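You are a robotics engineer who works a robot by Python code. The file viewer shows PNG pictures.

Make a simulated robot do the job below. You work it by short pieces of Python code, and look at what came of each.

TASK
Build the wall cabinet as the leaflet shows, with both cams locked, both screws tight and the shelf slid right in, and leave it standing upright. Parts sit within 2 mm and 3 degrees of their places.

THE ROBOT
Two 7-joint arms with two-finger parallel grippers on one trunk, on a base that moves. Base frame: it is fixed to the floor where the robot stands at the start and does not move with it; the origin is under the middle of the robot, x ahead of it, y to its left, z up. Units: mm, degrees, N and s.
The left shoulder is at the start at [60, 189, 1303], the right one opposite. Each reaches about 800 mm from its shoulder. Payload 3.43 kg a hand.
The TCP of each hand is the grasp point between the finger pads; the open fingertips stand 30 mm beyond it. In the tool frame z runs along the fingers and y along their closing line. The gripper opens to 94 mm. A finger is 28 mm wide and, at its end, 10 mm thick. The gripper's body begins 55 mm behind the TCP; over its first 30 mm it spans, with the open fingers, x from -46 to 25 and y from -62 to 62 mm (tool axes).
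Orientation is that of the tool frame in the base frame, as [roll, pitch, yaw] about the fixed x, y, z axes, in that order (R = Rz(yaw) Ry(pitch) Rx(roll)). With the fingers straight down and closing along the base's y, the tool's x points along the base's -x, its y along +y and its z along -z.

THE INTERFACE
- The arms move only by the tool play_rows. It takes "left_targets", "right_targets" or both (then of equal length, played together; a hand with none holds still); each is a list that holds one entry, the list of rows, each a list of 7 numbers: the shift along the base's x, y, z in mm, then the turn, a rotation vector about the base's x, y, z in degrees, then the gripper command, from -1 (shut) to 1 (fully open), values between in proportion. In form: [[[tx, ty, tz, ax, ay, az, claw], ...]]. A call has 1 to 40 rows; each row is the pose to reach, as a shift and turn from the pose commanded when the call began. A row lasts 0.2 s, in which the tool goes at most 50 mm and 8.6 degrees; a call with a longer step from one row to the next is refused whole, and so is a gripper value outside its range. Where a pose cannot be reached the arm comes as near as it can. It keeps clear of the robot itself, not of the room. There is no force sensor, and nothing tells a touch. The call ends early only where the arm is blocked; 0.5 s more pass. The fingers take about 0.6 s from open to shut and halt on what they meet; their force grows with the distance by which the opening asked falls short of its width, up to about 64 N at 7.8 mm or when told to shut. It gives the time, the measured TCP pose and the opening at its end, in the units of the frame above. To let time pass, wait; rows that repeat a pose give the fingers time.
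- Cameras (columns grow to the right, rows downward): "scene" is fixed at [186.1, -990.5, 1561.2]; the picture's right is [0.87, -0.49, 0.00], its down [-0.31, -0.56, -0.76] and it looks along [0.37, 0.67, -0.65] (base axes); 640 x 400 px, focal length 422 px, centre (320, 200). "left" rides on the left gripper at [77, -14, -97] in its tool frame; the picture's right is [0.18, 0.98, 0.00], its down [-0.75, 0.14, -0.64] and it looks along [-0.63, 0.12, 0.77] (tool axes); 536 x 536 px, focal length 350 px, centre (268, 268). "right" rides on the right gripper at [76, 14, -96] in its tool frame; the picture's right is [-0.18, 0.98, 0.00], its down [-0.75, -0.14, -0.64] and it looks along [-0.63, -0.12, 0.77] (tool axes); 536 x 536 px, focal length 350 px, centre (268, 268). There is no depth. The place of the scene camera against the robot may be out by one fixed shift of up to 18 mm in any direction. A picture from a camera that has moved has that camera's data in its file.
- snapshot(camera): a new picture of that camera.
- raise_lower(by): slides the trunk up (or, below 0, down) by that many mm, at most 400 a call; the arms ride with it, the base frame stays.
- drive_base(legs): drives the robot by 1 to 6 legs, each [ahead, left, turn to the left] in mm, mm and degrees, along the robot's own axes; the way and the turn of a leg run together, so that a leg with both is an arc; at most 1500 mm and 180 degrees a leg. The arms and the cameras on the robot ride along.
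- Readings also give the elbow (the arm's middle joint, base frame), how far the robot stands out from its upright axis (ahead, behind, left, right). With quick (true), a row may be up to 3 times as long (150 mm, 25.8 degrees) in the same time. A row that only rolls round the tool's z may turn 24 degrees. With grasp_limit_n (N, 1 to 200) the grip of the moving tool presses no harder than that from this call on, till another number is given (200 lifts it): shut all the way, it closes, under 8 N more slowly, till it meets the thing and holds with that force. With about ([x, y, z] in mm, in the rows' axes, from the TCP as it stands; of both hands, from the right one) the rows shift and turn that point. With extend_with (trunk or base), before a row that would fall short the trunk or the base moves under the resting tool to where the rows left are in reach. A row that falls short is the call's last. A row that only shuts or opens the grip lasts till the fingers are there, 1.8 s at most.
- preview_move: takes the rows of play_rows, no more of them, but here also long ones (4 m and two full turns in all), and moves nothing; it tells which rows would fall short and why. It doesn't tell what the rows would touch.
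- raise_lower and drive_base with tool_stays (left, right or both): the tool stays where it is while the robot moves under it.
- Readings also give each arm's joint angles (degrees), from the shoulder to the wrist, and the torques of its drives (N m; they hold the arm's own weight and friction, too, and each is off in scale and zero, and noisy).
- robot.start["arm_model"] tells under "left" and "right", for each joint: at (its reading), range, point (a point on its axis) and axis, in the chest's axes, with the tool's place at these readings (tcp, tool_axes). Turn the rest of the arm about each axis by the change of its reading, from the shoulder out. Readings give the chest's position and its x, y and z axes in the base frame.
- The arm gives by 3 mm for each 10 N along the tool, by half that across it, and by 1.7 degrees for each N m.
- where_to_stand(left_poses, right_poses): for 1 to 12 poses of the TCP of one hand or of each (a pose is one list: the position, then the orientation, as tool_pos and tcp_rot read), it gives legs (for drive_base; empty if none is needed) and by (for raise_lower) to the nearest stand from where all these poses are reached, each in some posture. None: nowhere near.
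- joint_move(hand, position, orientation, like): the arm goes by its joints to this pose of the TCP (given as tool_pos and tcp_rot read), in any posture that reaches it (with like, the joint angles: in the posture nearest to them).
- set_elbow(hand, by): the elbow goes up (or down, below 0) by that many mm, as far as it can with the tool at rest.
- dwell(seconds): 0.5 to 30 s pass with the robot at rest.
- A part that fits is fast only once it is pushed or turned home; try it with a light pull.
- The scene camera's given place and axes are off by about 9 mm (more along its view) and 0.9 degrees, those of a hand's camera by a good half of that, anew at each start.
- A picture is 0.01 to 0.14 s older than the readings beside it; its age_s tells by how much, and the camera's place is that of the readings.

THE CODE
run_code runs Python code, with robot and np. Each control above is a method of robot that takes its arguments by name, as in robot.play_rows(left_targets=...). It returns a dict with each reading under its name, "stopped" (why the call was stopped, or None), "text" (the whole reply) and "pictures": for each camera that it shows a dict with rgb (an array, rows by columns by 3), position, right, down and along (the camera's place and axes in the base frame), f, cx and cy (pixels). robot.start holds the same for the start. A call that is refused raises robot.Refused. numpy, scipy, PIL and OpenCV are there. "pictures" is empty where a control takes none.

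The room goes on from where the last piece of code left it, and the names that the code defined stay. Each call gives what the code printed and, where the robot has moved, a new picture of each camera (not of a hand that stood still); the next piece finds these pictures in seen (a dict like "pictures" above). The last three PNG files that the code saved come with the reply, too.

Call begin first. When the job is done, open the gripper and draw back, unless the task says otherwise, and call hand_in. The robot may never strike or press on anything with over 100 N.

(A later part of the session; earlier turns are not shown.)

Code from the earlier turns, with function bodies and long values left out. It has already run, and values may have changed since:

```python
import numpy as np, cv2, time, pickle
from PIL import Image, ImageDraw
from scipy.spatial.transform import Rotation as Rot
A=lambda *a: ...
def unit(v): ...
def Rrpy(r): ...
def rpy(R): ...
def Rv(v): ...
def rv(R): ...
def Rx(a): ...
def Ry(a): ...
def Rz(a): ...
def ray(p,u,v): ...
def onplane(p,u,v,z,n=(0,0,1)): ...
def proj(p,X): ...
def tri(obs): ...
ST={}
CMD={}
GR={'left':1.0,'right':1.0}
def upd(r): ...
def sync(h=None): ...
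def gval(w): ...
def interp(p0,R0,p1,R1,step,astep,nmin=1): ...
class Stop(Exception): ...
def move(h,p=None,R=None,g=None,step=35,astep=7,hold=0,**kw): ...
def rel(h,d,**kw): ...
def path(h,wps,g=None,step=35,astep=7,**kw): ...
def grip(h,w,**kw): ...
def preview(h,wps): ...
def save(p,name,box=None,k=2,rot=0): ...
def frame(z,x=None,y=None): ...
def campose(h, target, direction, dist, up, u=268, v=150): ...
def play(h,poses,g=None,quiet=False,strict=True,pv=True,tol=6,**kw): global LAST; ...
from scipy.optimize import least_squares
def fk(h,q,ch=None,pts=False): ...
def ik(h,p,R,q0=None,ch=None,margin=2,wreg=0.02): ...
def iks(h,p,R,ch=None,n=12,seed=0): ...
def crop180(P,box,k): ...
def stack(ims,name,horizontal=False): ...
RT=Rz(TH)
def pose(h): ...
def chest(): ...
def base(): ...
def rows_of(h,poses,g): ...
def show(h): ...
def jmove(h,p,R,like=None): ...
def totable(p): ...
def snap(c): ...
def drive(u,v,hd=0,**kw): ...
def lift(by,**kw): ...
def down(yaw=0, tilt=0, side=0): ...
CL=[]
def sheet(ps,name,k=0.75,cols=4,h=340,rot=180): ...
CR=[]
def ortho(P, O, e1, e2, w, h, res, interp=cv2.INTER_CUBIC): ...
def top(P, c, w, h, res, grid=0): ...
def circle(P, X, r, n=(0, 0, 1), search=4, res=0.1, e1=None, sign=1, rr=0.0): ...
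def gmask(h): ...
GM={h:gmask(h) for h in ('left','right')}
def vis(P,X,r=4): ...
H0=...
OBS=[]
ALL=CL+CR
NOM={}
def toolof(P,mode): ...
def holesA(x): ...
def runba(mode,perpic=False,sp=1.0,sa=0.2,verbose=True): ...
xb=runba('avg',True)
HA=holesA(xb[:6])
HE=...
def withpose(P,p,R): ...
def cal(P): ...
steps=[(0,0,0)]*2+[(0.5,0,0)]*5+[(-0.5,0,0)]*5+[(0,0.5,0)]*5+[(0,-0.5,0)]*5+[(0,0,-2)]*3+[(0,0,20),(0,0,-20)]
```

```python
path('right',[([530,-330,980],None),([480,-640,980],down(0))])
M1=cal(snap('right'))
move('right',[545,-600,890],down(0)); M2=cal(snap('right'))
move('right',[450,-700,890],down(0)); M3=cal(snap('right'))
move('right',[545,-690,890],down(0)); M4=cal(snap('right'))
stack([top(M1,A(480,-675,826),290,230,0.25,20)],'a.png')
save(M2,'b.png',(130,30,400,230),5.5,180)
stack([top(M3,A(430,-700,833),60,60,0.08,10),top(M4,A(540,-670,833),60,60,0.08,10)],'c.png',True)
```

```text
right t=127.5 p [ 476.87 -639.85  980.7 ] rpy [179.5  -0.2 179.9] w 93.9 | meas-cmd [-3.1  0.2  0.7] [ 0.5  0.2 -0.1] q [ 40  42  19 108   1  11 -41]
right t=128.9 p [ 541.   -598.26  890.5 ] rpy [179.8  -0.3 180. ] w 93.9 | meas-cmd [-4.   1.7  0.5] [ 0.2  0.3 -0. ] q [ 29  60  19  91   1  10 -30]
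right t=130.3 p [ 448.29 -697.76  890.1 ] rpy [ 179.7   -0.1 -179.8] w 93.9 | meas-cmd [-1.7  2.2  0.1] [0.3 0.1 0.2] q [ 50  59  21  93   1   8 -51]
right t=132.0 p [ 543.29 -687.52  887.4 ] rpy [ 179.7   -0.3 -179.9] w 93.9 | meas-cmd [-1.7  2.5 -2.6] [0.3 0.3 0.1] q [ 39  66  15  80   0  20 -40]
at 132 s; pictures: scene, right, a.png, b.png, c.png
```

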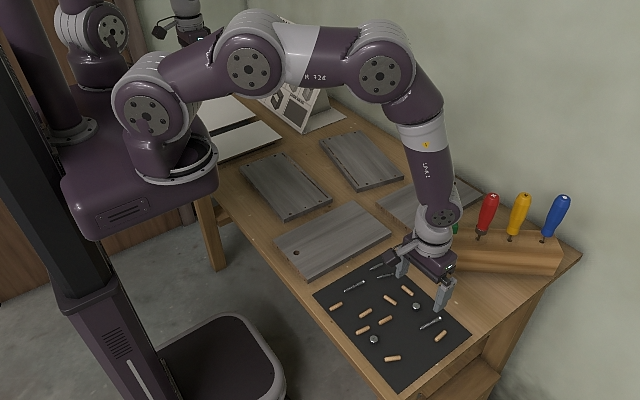

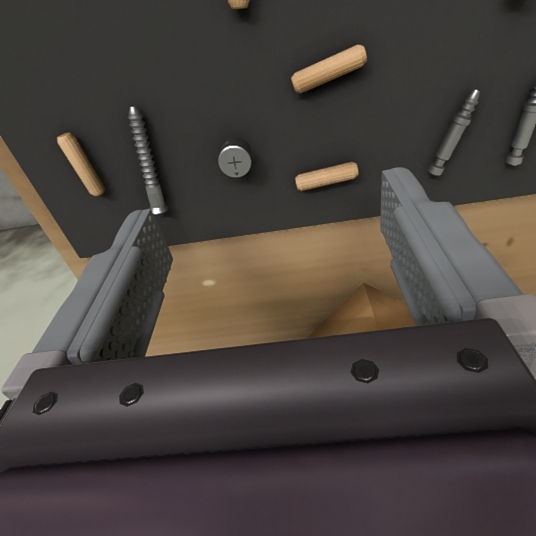

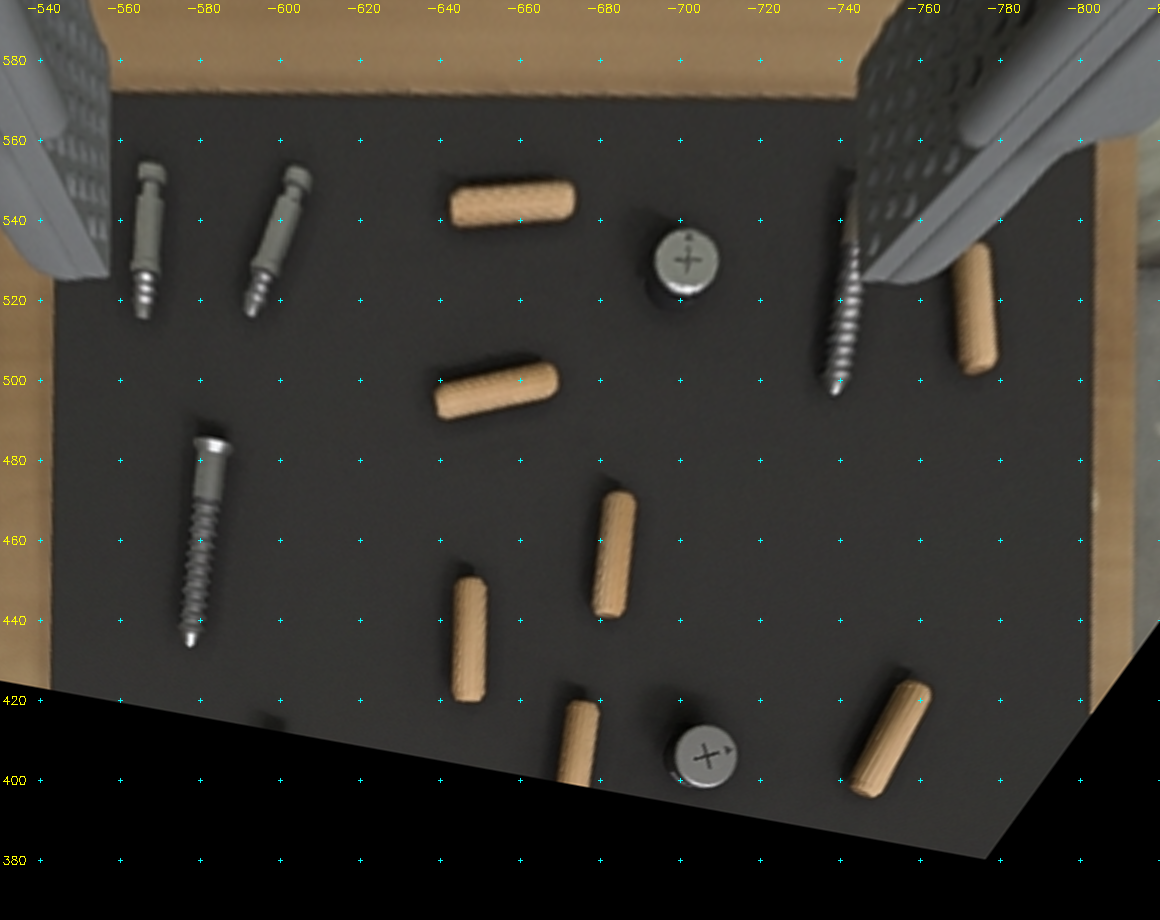

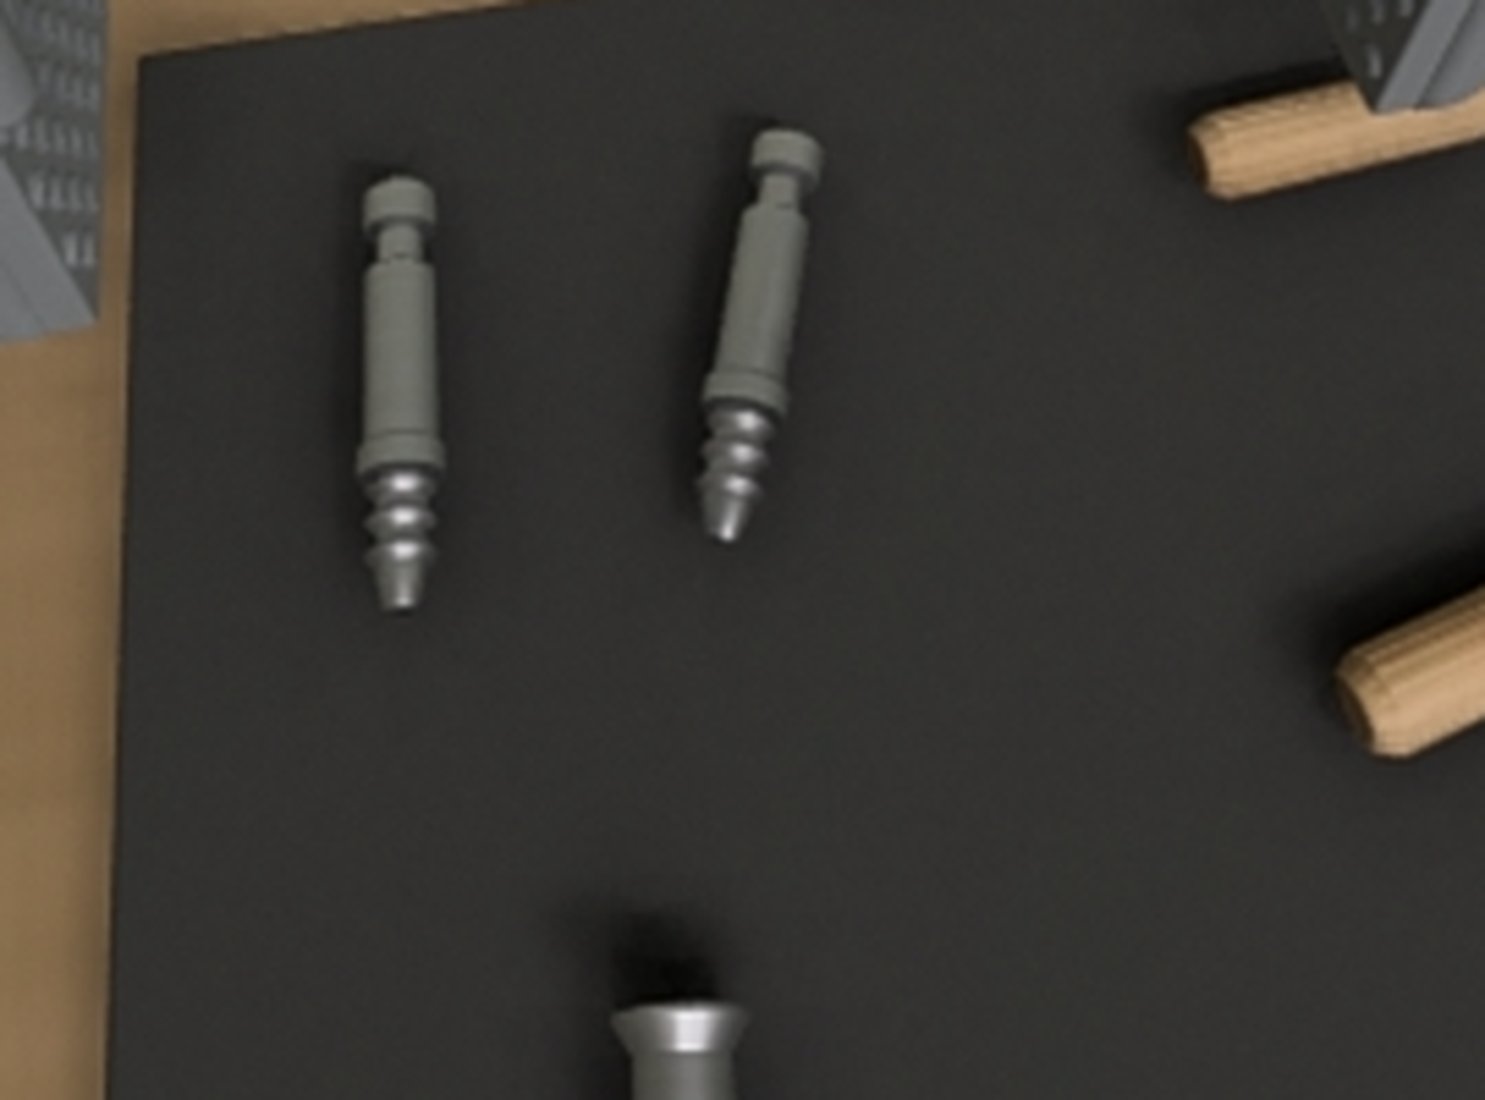

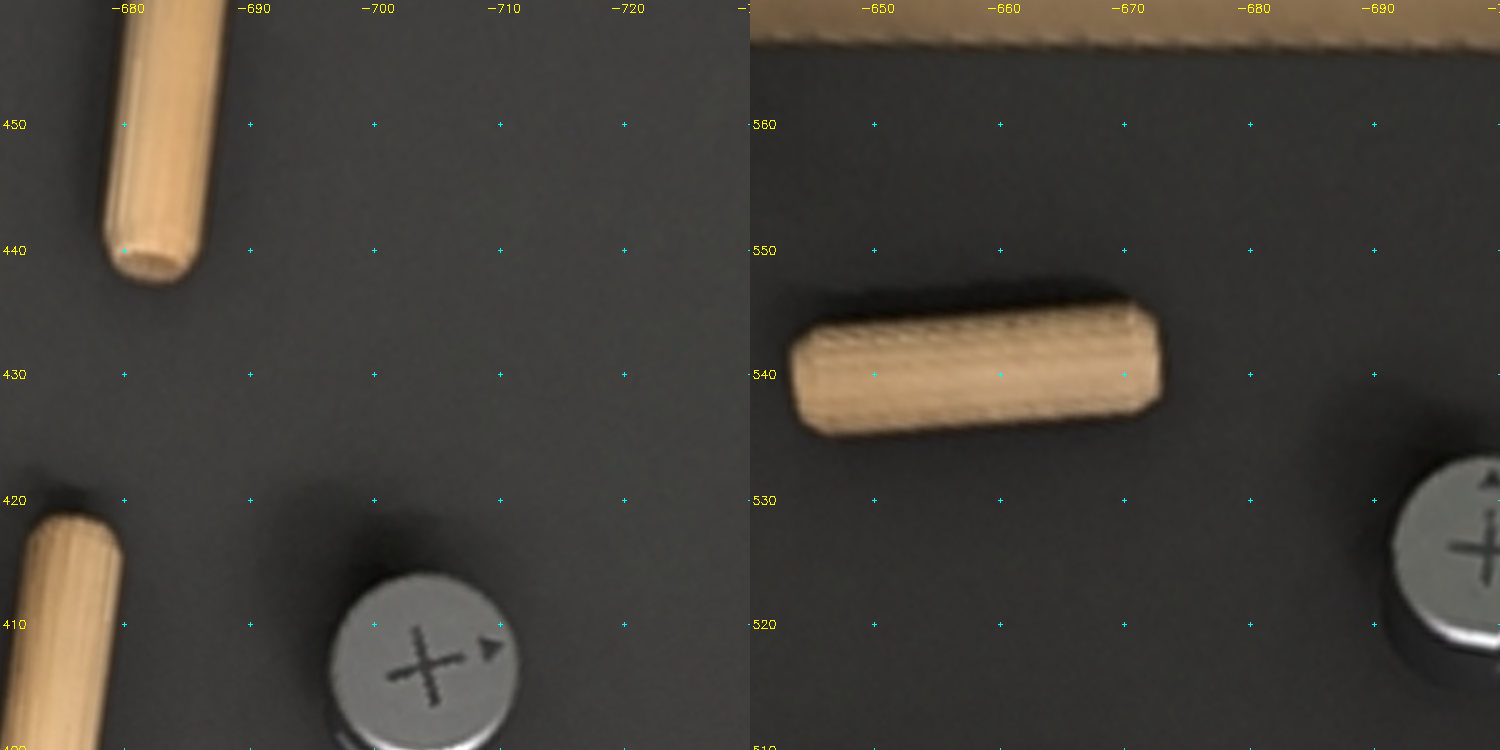

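```python
path('right',[([500,-690,920],None),([480,-640,1120],None)])
move('right',[560,-640,1130],down(-30,0)); T1=cal(snap('right'))
move('right',[650,-540,1130],down(-60,0)); T2=cal(snap('right'))
move('right',[640,-660,1130],down(-45,5)); T3=cal(snap('right'))
sheet([T1,T2,T3],'a.png',k=1.5,cols=2)
```

```text
right t=134.2 p [ 476.98 -639.76 1116.5 ] rpy [ 179.8   -0.2 -179.9] w 93.9 | meas-cmd [-3.   0.2 -3.5] [0.2 0.2 0.1] q [ 40  22  15 113   0  30 -40]
right t=135.7 p [ 558.99 -638.29 1126.8 ] rpy [180.    0.1 150.2] w 93.9 | meas-cmd [-1.   1.7 -3.2] [-0.  -0.1  0.2] q [32 30 10 99  0 40 -2]
right t=137.2 p [ 650.14 -539.19 1127.9 ] rpy [179.6   0.1 120.2] w 93.9 | meas-cmd [ 0.1  0.8 -2.1] [ 0.1 -0.4  0.2] q [15 38  7 88  0 46 44]
right t=138.6 p [ 637.79 -657.78 1126.2 ] rpy [179.7   4.9 135.1] w 93.9 | meas-cmd [-2.2  2.2 -3.8] [ 0.3 -0.1  0.1] q [29 41  7 83 -2 44 17]
at 139 s; pictures: scene, right, a.png
```

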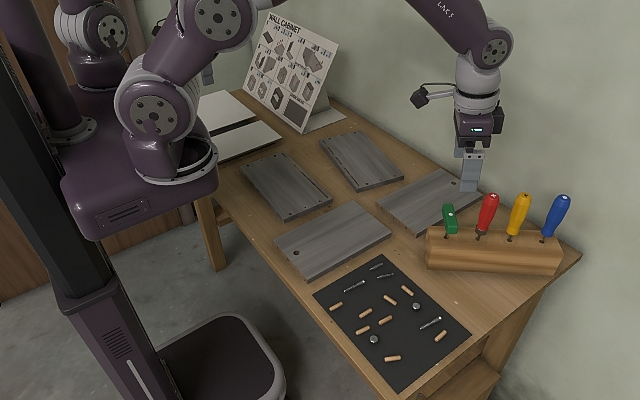

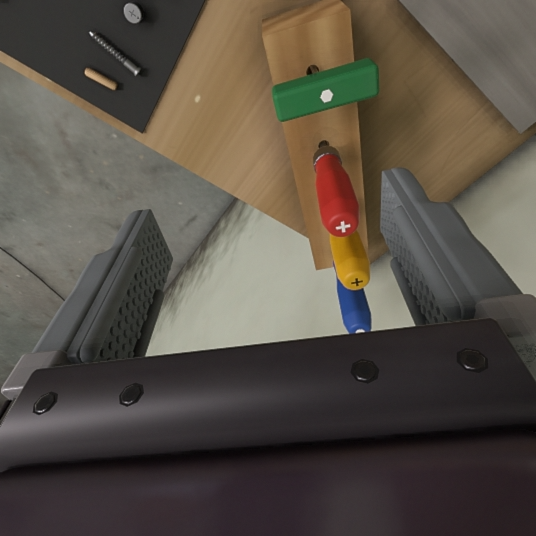

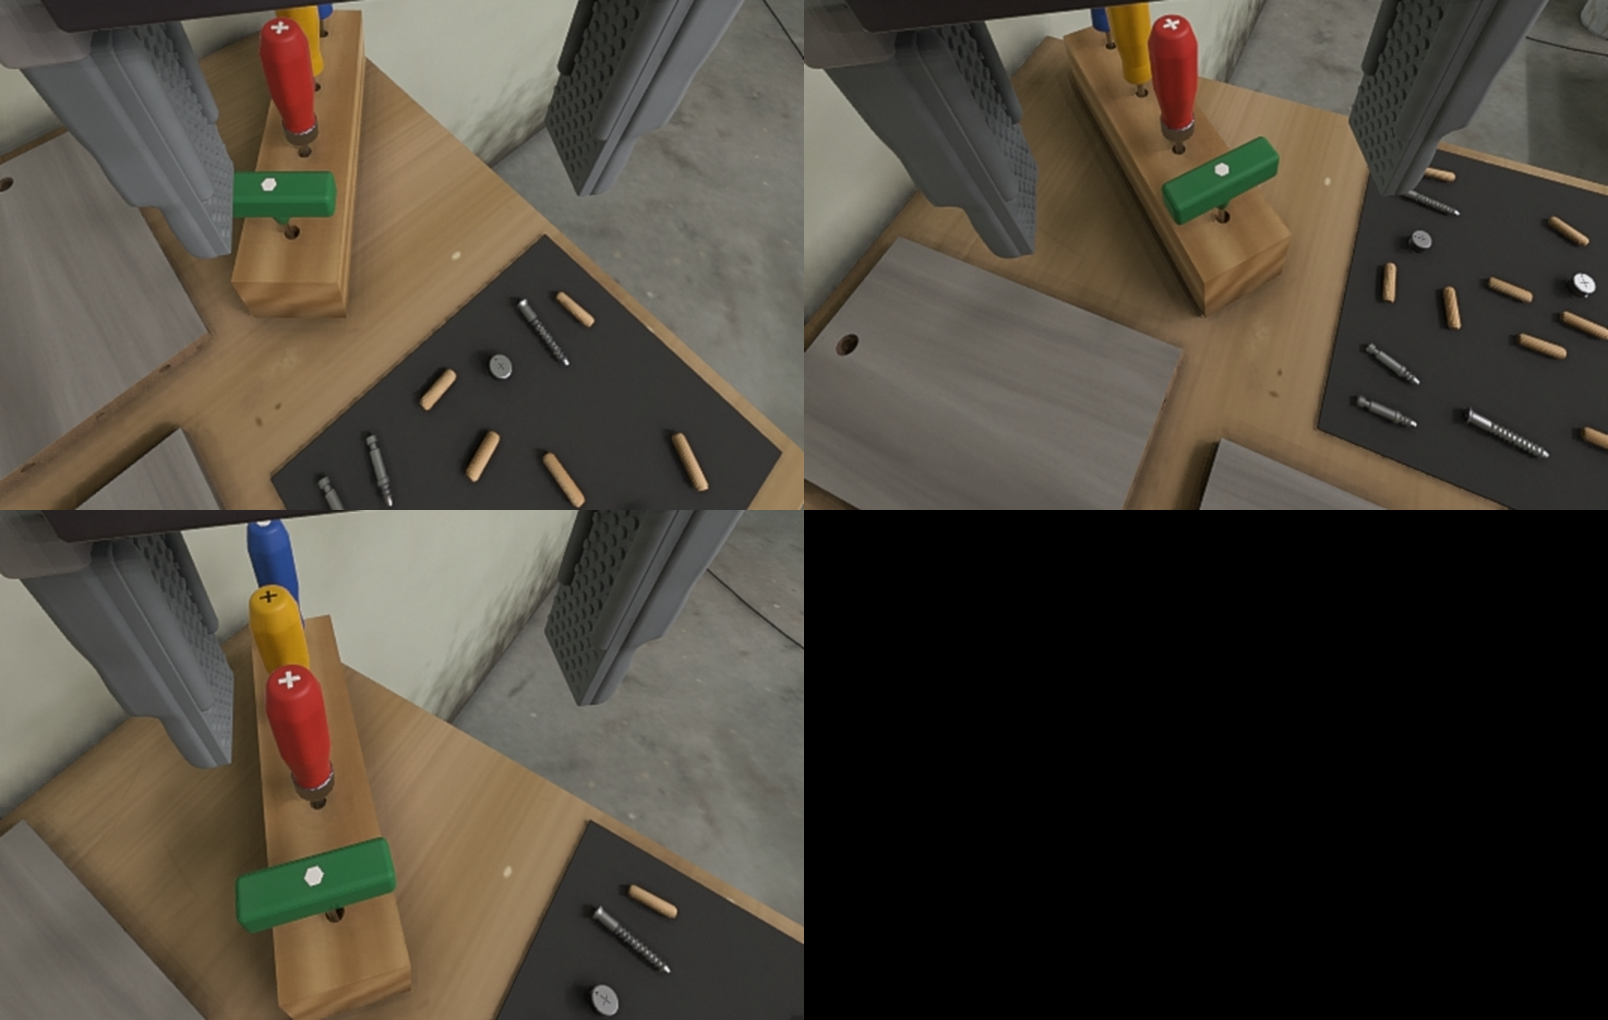

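```python
def s2p(x,y,k=1.5,ox=0,oy=0): return 536-(x-ox)/k,340-(y-oy)/k
def T123(a,b,c):
    o=[]
    if a: o.append((T1,*s2p(*a)))
    if b: o.append((T2,*s2p(*b,ox=804)))
    if c: o.append((T3,*s2p(*c,oy=510)))
    return tri(o)
print('green top',T123((269,184),(1222,169),(314,876)))
print('green hole',T123((292,232),(1222,217),(335,914)))
print('red top',T123((280,27),(1171,23),(290,680)))
print('red hole',T123((305,153),(1179,149),(318,803)))
print('yellow hole',T123((315,87),(1142,92),None))
print('cam',T123((501,366),(1421,240),(605,1000)))
path('right',[([520,-560,1130],down(60)),([520,-570,1000],down(150)),([545,-585,900],down(180,0))]) if False else None
move('right',[500,-560,1120],down(-60))
move('right',[490,-540,1000],down(-130))
move('right',[520,-560,900],down(-160,10)); B1=cal(snap('right'))
save(B1,'b.png',(130,30,400,230),5.5,180)
```

```text
green top (array([ 675.  , -631.93,  957.79]), [[0.3, -0.3], [-0.3, -0.2], [0.0, 1.0]])
green hole (array([ 674.49, -635.1 ,  891.81]), [[0.4, -0.6], [-0.6, -0.3], [0.4, 1.6]])
red top (array([ 725.84, -683.23, 1017.09]), [[0.2, -0.6], [-0.6, -0.5], [0.4, 1.5]])
red hole (array([ 725.21, -679.09,  892.05]), [[0.5, -0.1], [-0.3, -0.6], [-0.3, 1.0]])
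yellow hole (array([ 777.95, -724.65,  891.64]), [[-0.0, 0.1], [-0.0, -0.1]])
cam (array([ 526.61, -699.57,  834.07]), [[0.3, -0.5], [-0.3, -0.0], [0.3, 1.0]])
right t=140.2 p [ 496.4  -559.95 1116.4 ] rpy [179.7  -0.2 120. ] w 93.9 | meas-cmd [-3.6  0.1 -3.6] [ 0.3 -0.2 -0. ] q [ 26  16  19 118   1  28  33]
right t=142.7 p [ 486.79 -538.4  1000.9 ] rpy [180.    0.1  50.4] w 93.9 | meas-cmd [-3.2  1.6  0.9] [-0.1  0.1  0.4] q [ 23  30  30 113  -2   7 108]
right t=144.2 p [ 517.52 -557.84  898.4 ] rpy [179.9  10.6  20.1] w 93.9 | meas-cmd [-2.5  2.2 -1.6] [-0.3  0.5  0.1] q [ 20  49  38  82 -21  20 160]
at 144 s; pictures: scene, right, b.png
```

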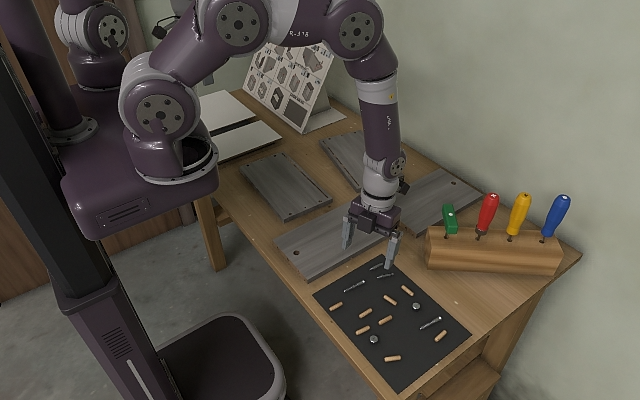

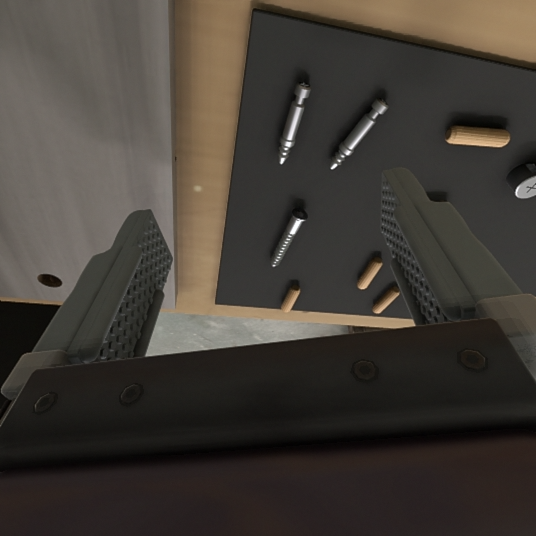

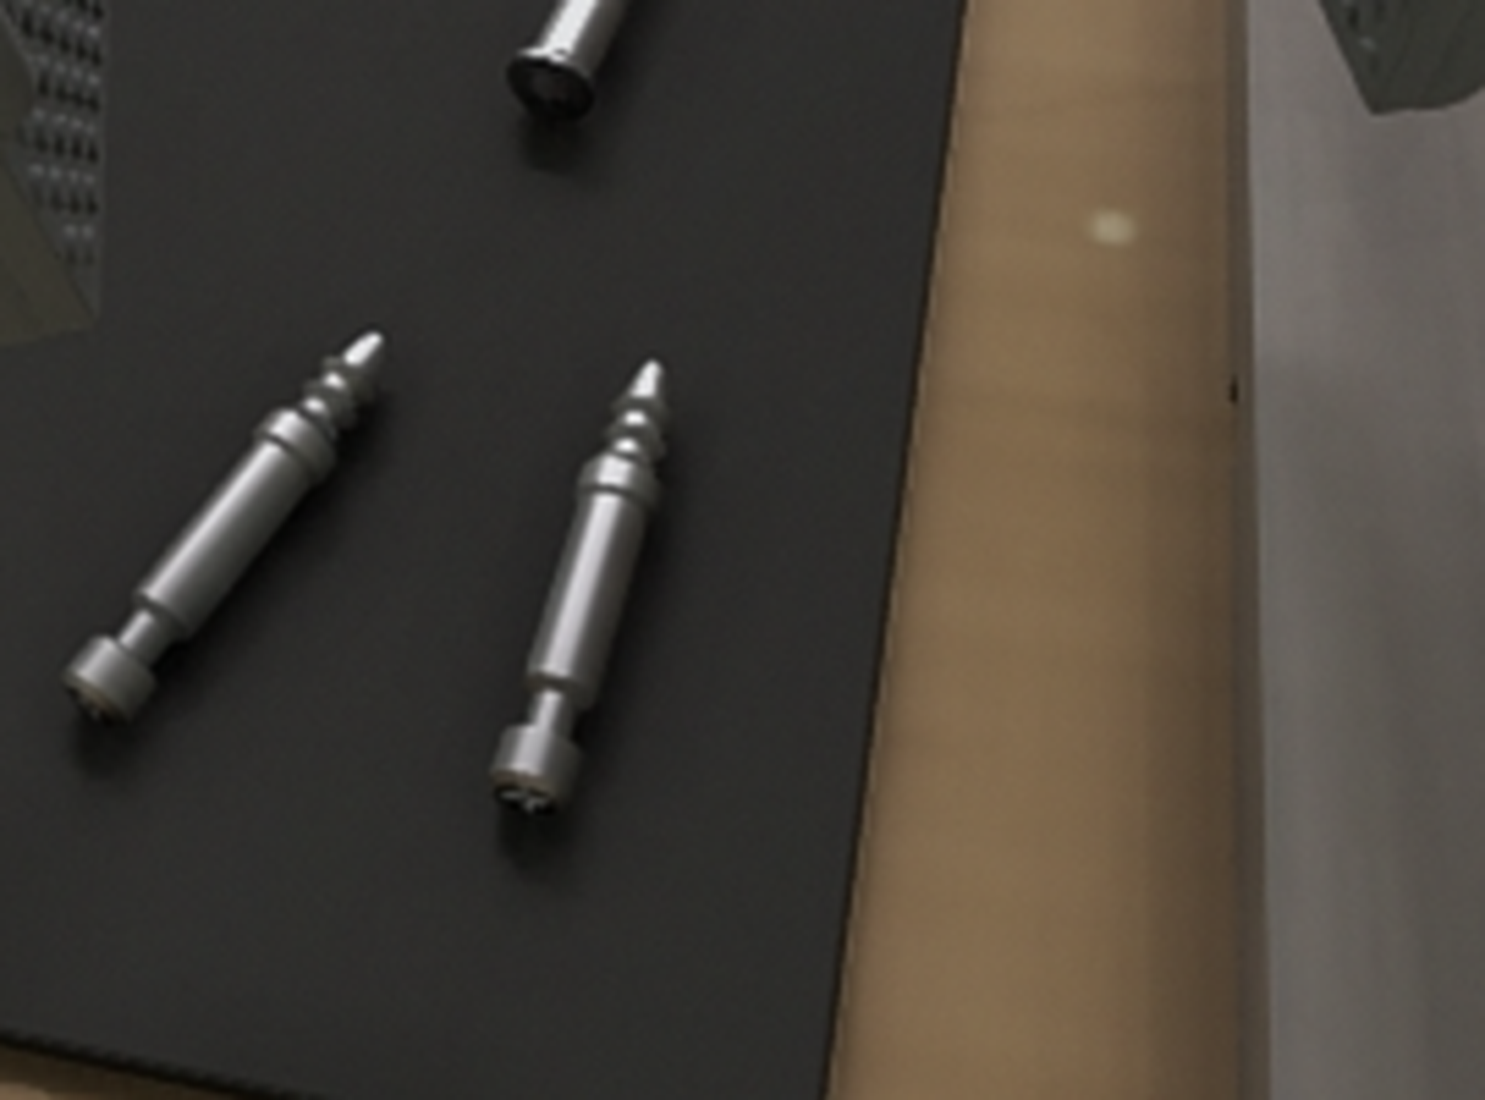

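```python
path('right',[([500,-540,1000],down(-120)),([470,-560,1000],down(0))])
move('right',[430,-660,930],down(0))
FR=[]
for w in (94,60,30,8,0):
    grip('right',w); FR.append(snap('right'))
def toolcam(P):
    Q=dict(P); t,Rc=HE[P['cam']]; Q['position']=t; Q['right'],Q['down'],Q['along']=Rc[:,0],Rc[:,1],Rc[:,2]; return Q
def overlay(P,pts,box,k=6,lines=(),col=(255,0,0),rot=0):
    im=Image.fromarray(P['rgb']).crop(box); im=im.resize((int(im.width*k),int(im.height*k)),Image.BICUBIC); d=ImageDraw.Draw(im)
    f=lambda X: tuple((proj(P,X)-A(box[:2]))*k)
    for X in pts:
        x,y=f(X); d.line([x-5,y,x+5,y],fill=col); d.line([x,y-5,x,y+5],fill=col)
    for L in lines: d.line([f(X) for X in L],fill=(0,255,255))
    return im.rotate(rot,expand=True) if rot else im
def fingerlines(w): return [[A(14,s*w/2,0),A(14,s*w/2,30),A(-14,s*w/2,30),A(-14,s*w/2,0)] for s in (1,-1)]
ims=[overlay(toolcam(P),[],(110,150,430,290),4,fingerlines(P['w']['right'])) for P in FR]
stack(ims[:2],'a.png'); stack(ims[2:],'b.png')
```

```text
right t=149.3 p [ 467.41 -558.86  998.1 ] rpy [ 179.7    0.  -179.4] w 93.9 | meas-cmd [-2.6  1.1 -1.9] [0.3 0.  0.6] q [ 29  29  33 113   2   6 -31]
right t=150.7 p [ 428.45 -656.39  928.1 ] rpy [ 179.9    0.  -179.7] w 93.9 | meas-cmd [-1.5  3.6 -1.9] [0.1 0.  0.3] q [ 48  43  34  99   2   4 -50]
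right t=151.0 p [ 428.42 -656.69  928.1 ] rpy [-180.     0.  -179.7] w 93.9 | meas-cmd [-1.6  3.3 -1.9] [-0.  -0.   0.3] q [ 48  43  34  99   2   4 -50]
right t=151.6 p [ 428.52 -656.7   928.1 ] rpy [ 179.9   -0.1 -179.7] w 59.9 | meas-cmd [-1.5  3.3 -1.9] [0.1 0.1 0.3] q [ 48  43  34  99   2   4 -49]
right t=152.2 p [ 428.63 -656.61  928.1 ] rpy [ 179.9   -0.1 -179.7] w 30.1 | meas-cmd [-1.4  3.4 -1.9] [0.1 0.1 0.3] q [ 48  43  34  99   1   4 -49]
right t=152.8 p [ 428.74 -656.53  928.2 ] rpy [ 179.8   -0.2 -179.8] w 8.3 | meas-cmd [-1.3  3.5 -1.8] [0.2 0.2 0.2] q [ 48  43  34  99   1   4 -49]
right t=153.4 p [ 427.41 -657.47  928.6 ] rpy [ 179.8   -0.2 -179.8] w 0.1 | meas-cmd [-2.6  2.5 -1.4] [0.2 0.2 0.2] q [ 48  43  34  99   1   4 -49]
at 153 s; pictures: scene, right, a.png, b.png
```

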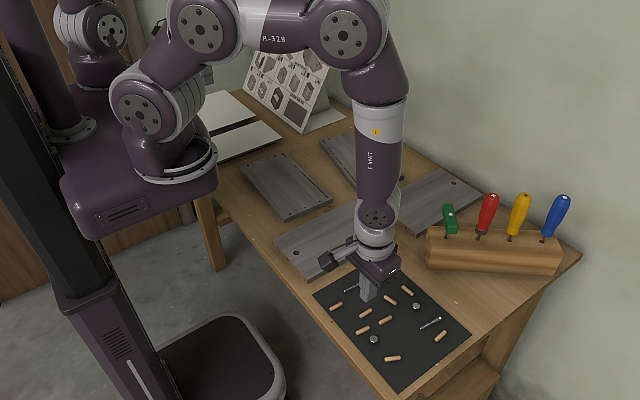

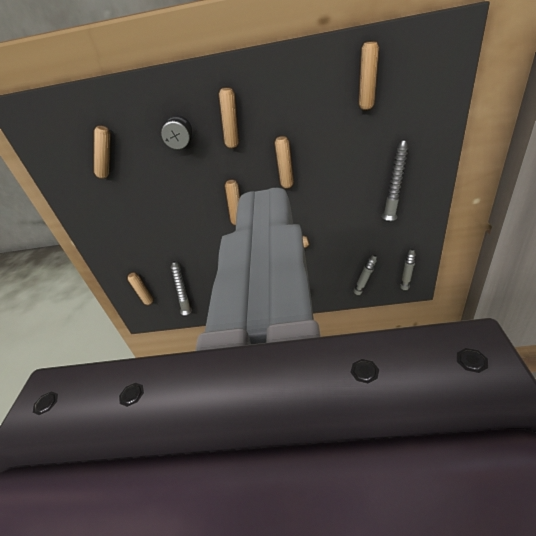

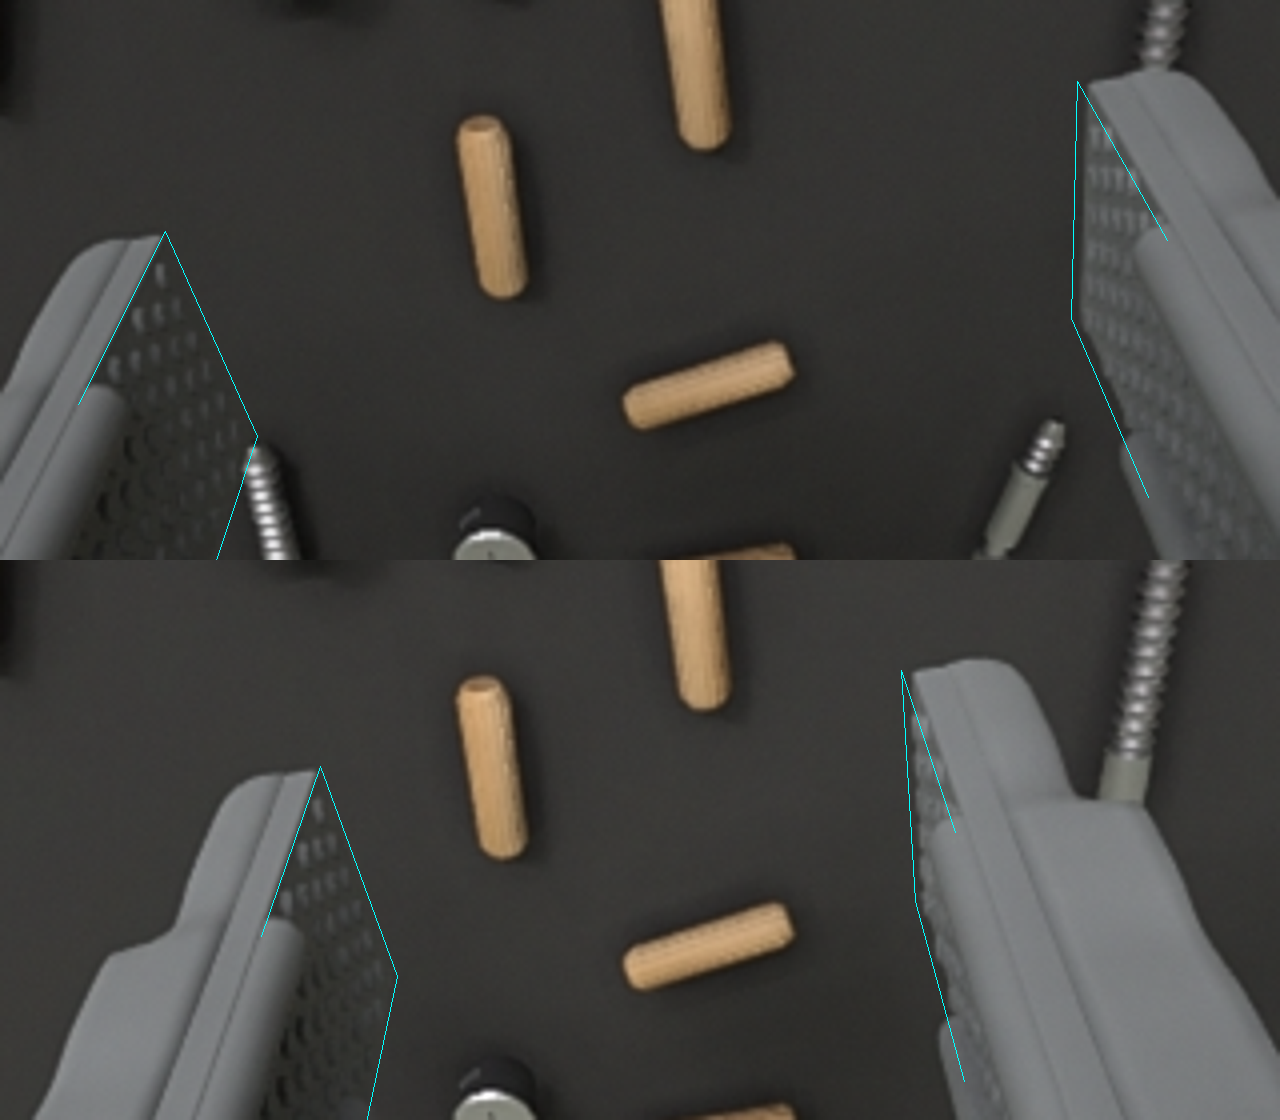

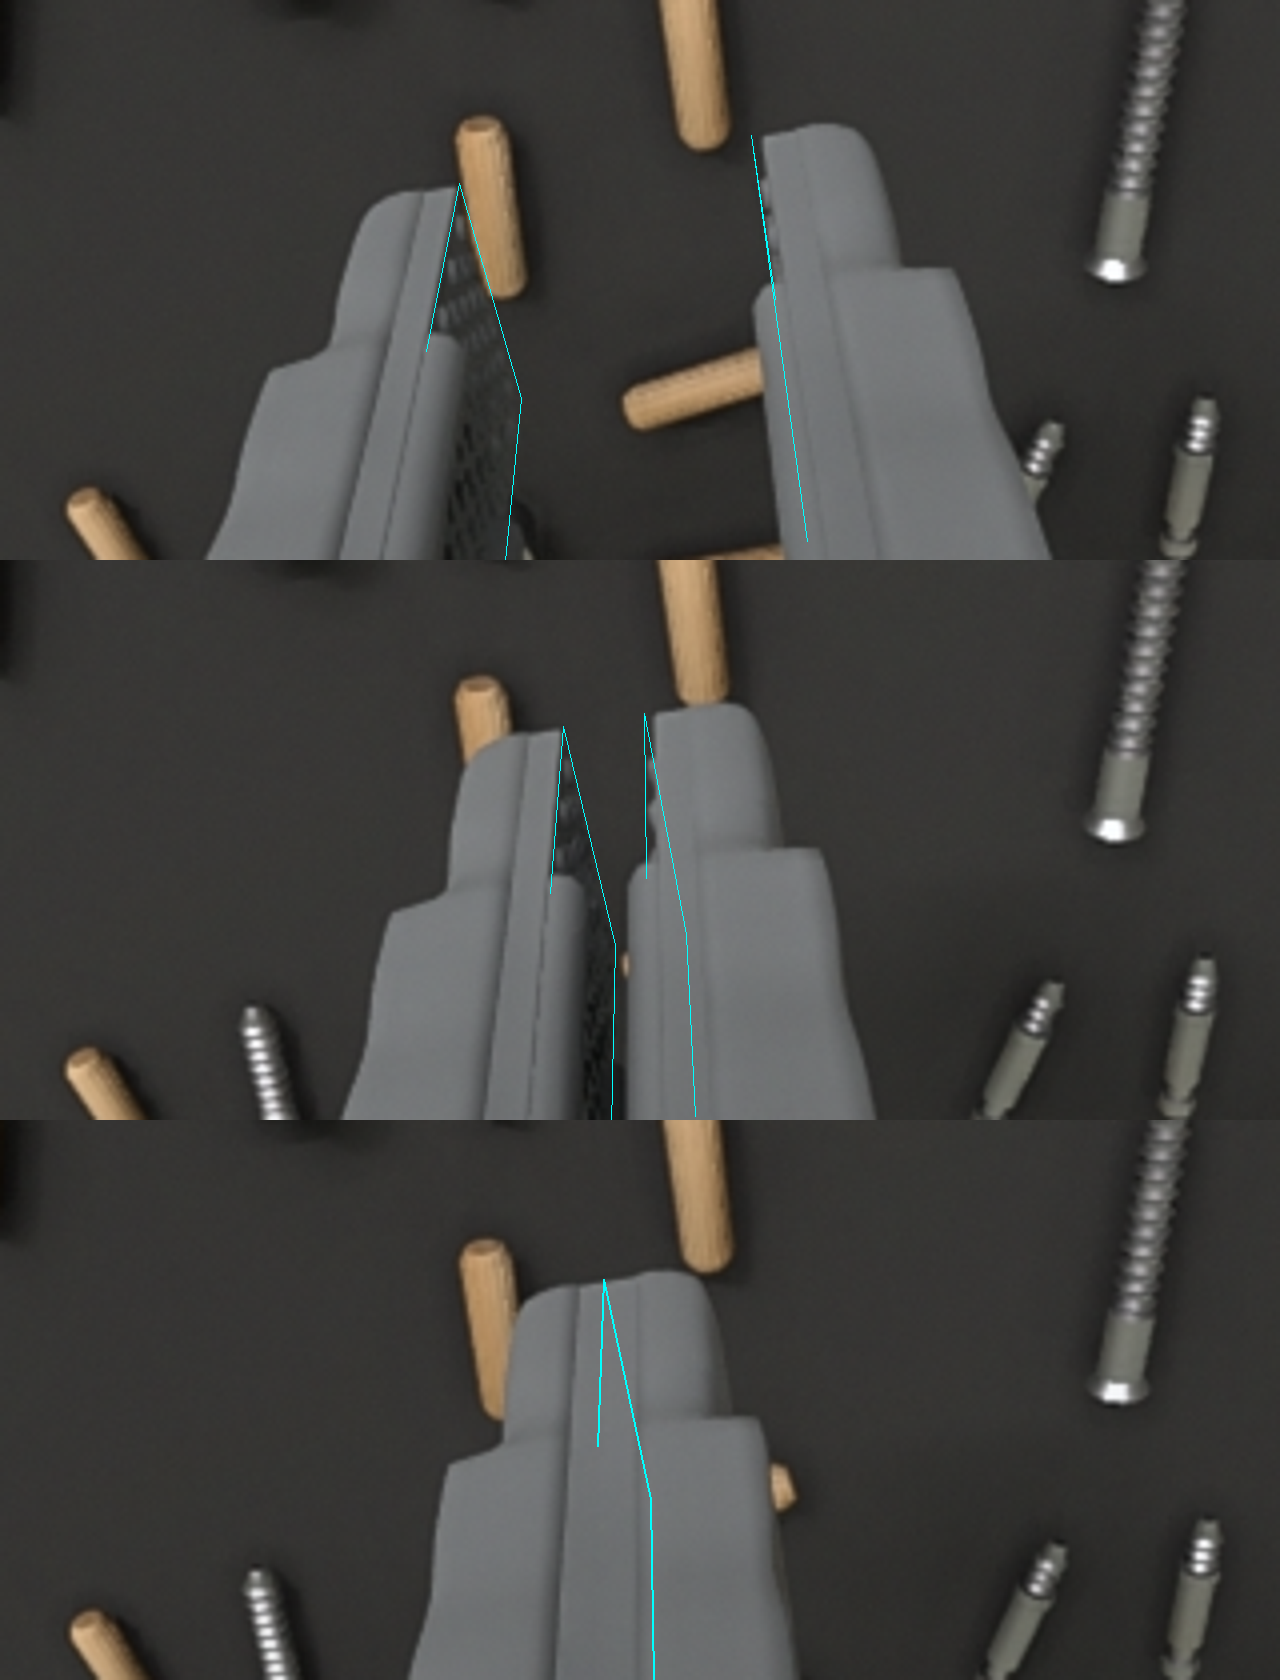

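```python
HE['right']=(HE['right'][0]+A(0,-0.33,0),HE['right'][1])
grip('right',94,quiet=True); move('right',[450,-560,1050],down(0))
move('left',[450,60,960],down(0))
FL=[]
for w in (94,30,8):
    grip('left',w,quiet=True); FL.append(snap('left'))
grip('left',94,quiet=True)
ims=[overlay(toolcam(P),[],(110,140,430,280),4,fingerlines(P['w']['left'])) for P in FL]
stack(ims,'a.png')
move('left',[500,20,1080],down(0)); PS1=cal(snap('left'))
move('left',[700,-170,1120],down(0,10)); PB1=cal(snap('left'))
move('right',[700,-470,1120],down(0,10)); PD1=cal(snap('right'))
stack([top(PB1,A(781,-218,836),320,220,0.4,20),top(PD1,A(810,-479,836),320,300,0.4,20)],'b.png')
```

```text
DEVIATION 6.543207959718183 0.4999999999999991
right t=156.0 p [ 446.3  -555.22 1047.5 ] rpy [-180.     0.  -179.5] w 94.1 | meas-cmd [-3.7  4.8 -2.5] [-0.  -0.   0.5] q [ 30  18  31 120   0  11 -31]
Traceback (most recent call last):
  File "code25", line 3, in <module>
    grip('right',94,quiet=True); move('right',[450,-560,1050],down(0))
                                 ~~~~^^^^^^^^^^^^^^^^^^^^^^^^^^^^^^^^^
Stop: deviation
at 156 s; pictures: scene, right
```

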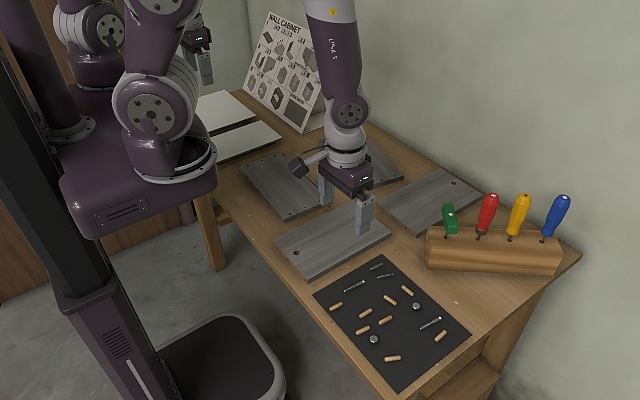

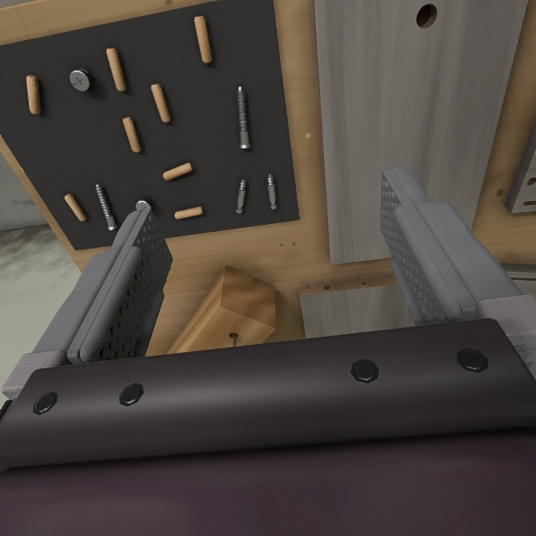

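```python
print(LAST['pictures'].keys())
lib5 = r'''
def meas(h,r=None):
    # best estimate of the tool pose from the reading and (if there) the camera's place
    p,R=pose(h)
    if r is not None and h in r.get('pictures',{}):
        P=totable(r['pictures'][h]); R2=np.stack([P['right'],P['down'],P['along']],1)@NOM[h][1].T
        R=Rv(rv(R2@R.T)/2)@R; p=(p+P['position']-R@NOM[h][0])/2
    return p,R
MEAS={}
VAR={'left':1.0,'right':1.0}
def filt(h,dist):
    v=VAR[h]+min(1.0,0.02+dist/100); k=v/(v+0.6); VAR[h]=v*(1-k)
    p,R=MEAS[h]; c,Rc=CMD[h]; CMD[h]=(c+k*(p-c),Rv(k*rv(R@Rc.T))@Rc)
def sync(h=None):
    for k in ([h] if h else ['left','right']): CMD[k]=pose(k); MEAS[k]=pose(k); VAR[k]=0.7
def show(h):
    p,R=MEAS[h]; c,Rc=CMD[h]
    print(h,'t=%.1f'%ST['time'],'p',p.round(1),'rpy',rpy(R).round(1),'w',ST[h+'_grip_width'],'| m-c',(p-c).round(1),rv(R@Rc.T).round(1),'q',np.round(ST[h+'_joint angles']).astype(int))
def playn(plans,quiet=False,strict=True,pv=True,tol=7,free=True,**kw):
    # plans: {hand:(poses,grips)} of equal length
    global LAST
    hs=list(plans); N=len(plans[hs[0]][0]); i=0
    org={h:CMD[h] for h in hs}
    while i<N:
        n=min(40,N-i)
        while n>1 and any(np.linalg.norm(rv(R@CMD[h][1].T))>172 for h in hs for p,R in plans[h][0][i:i+n]): n-=1
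        args={h+'_targets':[rows_of(h,plans[h][0][i:i+n],list(plans[h][1][i:i+n]))] for h in hs}
        if pv:
            r=robot.preview_move(**args)
            if 'would fall short' in r['text'] or 'in reach' not in r['text']:
                print('PREVIEW',r['text']); raise Stop('preview')
        r=upd(robot.play_rows(**args,**kw)); LAST=r
        for h in hs: CMD[h]=plans[h][0][i+n-1]; GR[h]=plans[h][1][i+n-1]; MEAS[h]=meas(h,r)
        i+=n
        extra=[l for l in r['text'].split('\n') if any(w in l for w in ('short','block','stop','back','slip'))]
        if extra: print('NOTE',extra)
        if r['stopped'] or any('short' in l for l in extra):
            print('STOPPED',r['stopped'])
            for h in hs: show(h); sync(h)
            if strict: raise Stop(r['stopped'])
            return r
        for h in hs:
            dev=np.linalg.norm(MEAS[h][0]-CMD[h][0]); adev=np.linalg.norm(rv(MEAS[h][1]@CMD[h][1].T))
            if dev>tol or adev>max(4,tol/2):
                print('DEVIATION',dev,adev); show(h)
                if strict: raise Stop('deviation')
    for h in hs:
        if not quiet: show(h)
        if free: filt(h,np.linalg.norm(CMD[h][0]-org[h][0])+3*np.linalg.norm(rv(CMD[h][1]@org[h][1].T)))
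    return r
def play(h,poses,g=None,**kw):
    if g is None: g=GR[h]
    gs=list(g) if isinstance(g,(list,tuple)) else [g]*len(poses)
    return playn({h:(poses,gs)},**kw)
def grip(h,w,**kw):
    kw.setdefault('free',False); kw.setdefault('quiet',True)
    r=play(h,[CMD[h]],gval(w),**kw); return ST[h+'_grip_width']
def jmove(h,p,R,like=None):
    kw={} if like is None else {'like':[float(x) for x in like]}
    r=upd(robot.joint_move(hand=h,position=[float(x) for x in RT@A(p)],orientation=[float(x) for x in rpy(RT@R)],**kw))
    if r['stopped']: print('STOPPED',r['stopped']); sync(h); show(h); raise Stop(r['stopped'])
    CMD[h]=(A(p),R); MEAS[h]=pose(h); show(h); filt(h,100); return r
def look(c): return cal(snap(c)) if c!='scene' else snap(c)
'''
open('lib5.py','w').write(lib5); exec(lib5); sync()
move('left',[450,60,960],down(0))
FL=[]
for w in (94,30,8):
    grip('left',w); FL.append(snap('left'))
grip('left',94)
ims=[overlay(toolcam(P),[],(110,140,430,280),4,fingerlines(P['w']['left'])) for P in FL]
stack(ims,'a.png')
move('left',[500,20,1080],down(0)); PS1=look('left')
move('left',[700,-170,1120],down(0,10)); PB1=look('left')
move('right',[700,-470,1120],down(0,10)); PD1=look('right')
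stack([top(PB1,A(781,-218,836),320,220,0.4,20),top(PD1,A(810,-479,836),320,300,0.4,20)],'b.png')
```

```text
dict_keys([])
left t=157.6 p [452.9  62.  959.9] rpy [-179.9   -0.1  179.9] w 94.1 | m-c [ 2.9  2.  -0.1] [-0.1  0.1 -0.1] q [ 23  24  51 104   2   0 -25]
left t=161.7 p [ 501.3   20.5 1080.7] rpy [179.8   0.  179.8] w 93.9 | m-c [1.3 0.5 0.7] [ 0.2 -0.  -0.2] q [ 12   8  38 111   0  22 -12]
left t=163.8 p [ 697.9 -172.  1121. ] rpy [-180.     9.8 -179.6] w 93.9 | m-c [-2.1 -2.   1. ] [-0.   0.2  0.4] q [-16  34  22  74  -4  40  20]
right t=166.0 p [ 702.5 -472.9 1122.2] rpy [179.7   9.9 179.7] w 94.1 | m-c [ 2.5 -2.9  2.2] [ 0.3  0.1 -0.2] q [ 7 37 12 85  2 36 -8]
at 166 s; pictures: scene, right, left, a.png, b.png
```

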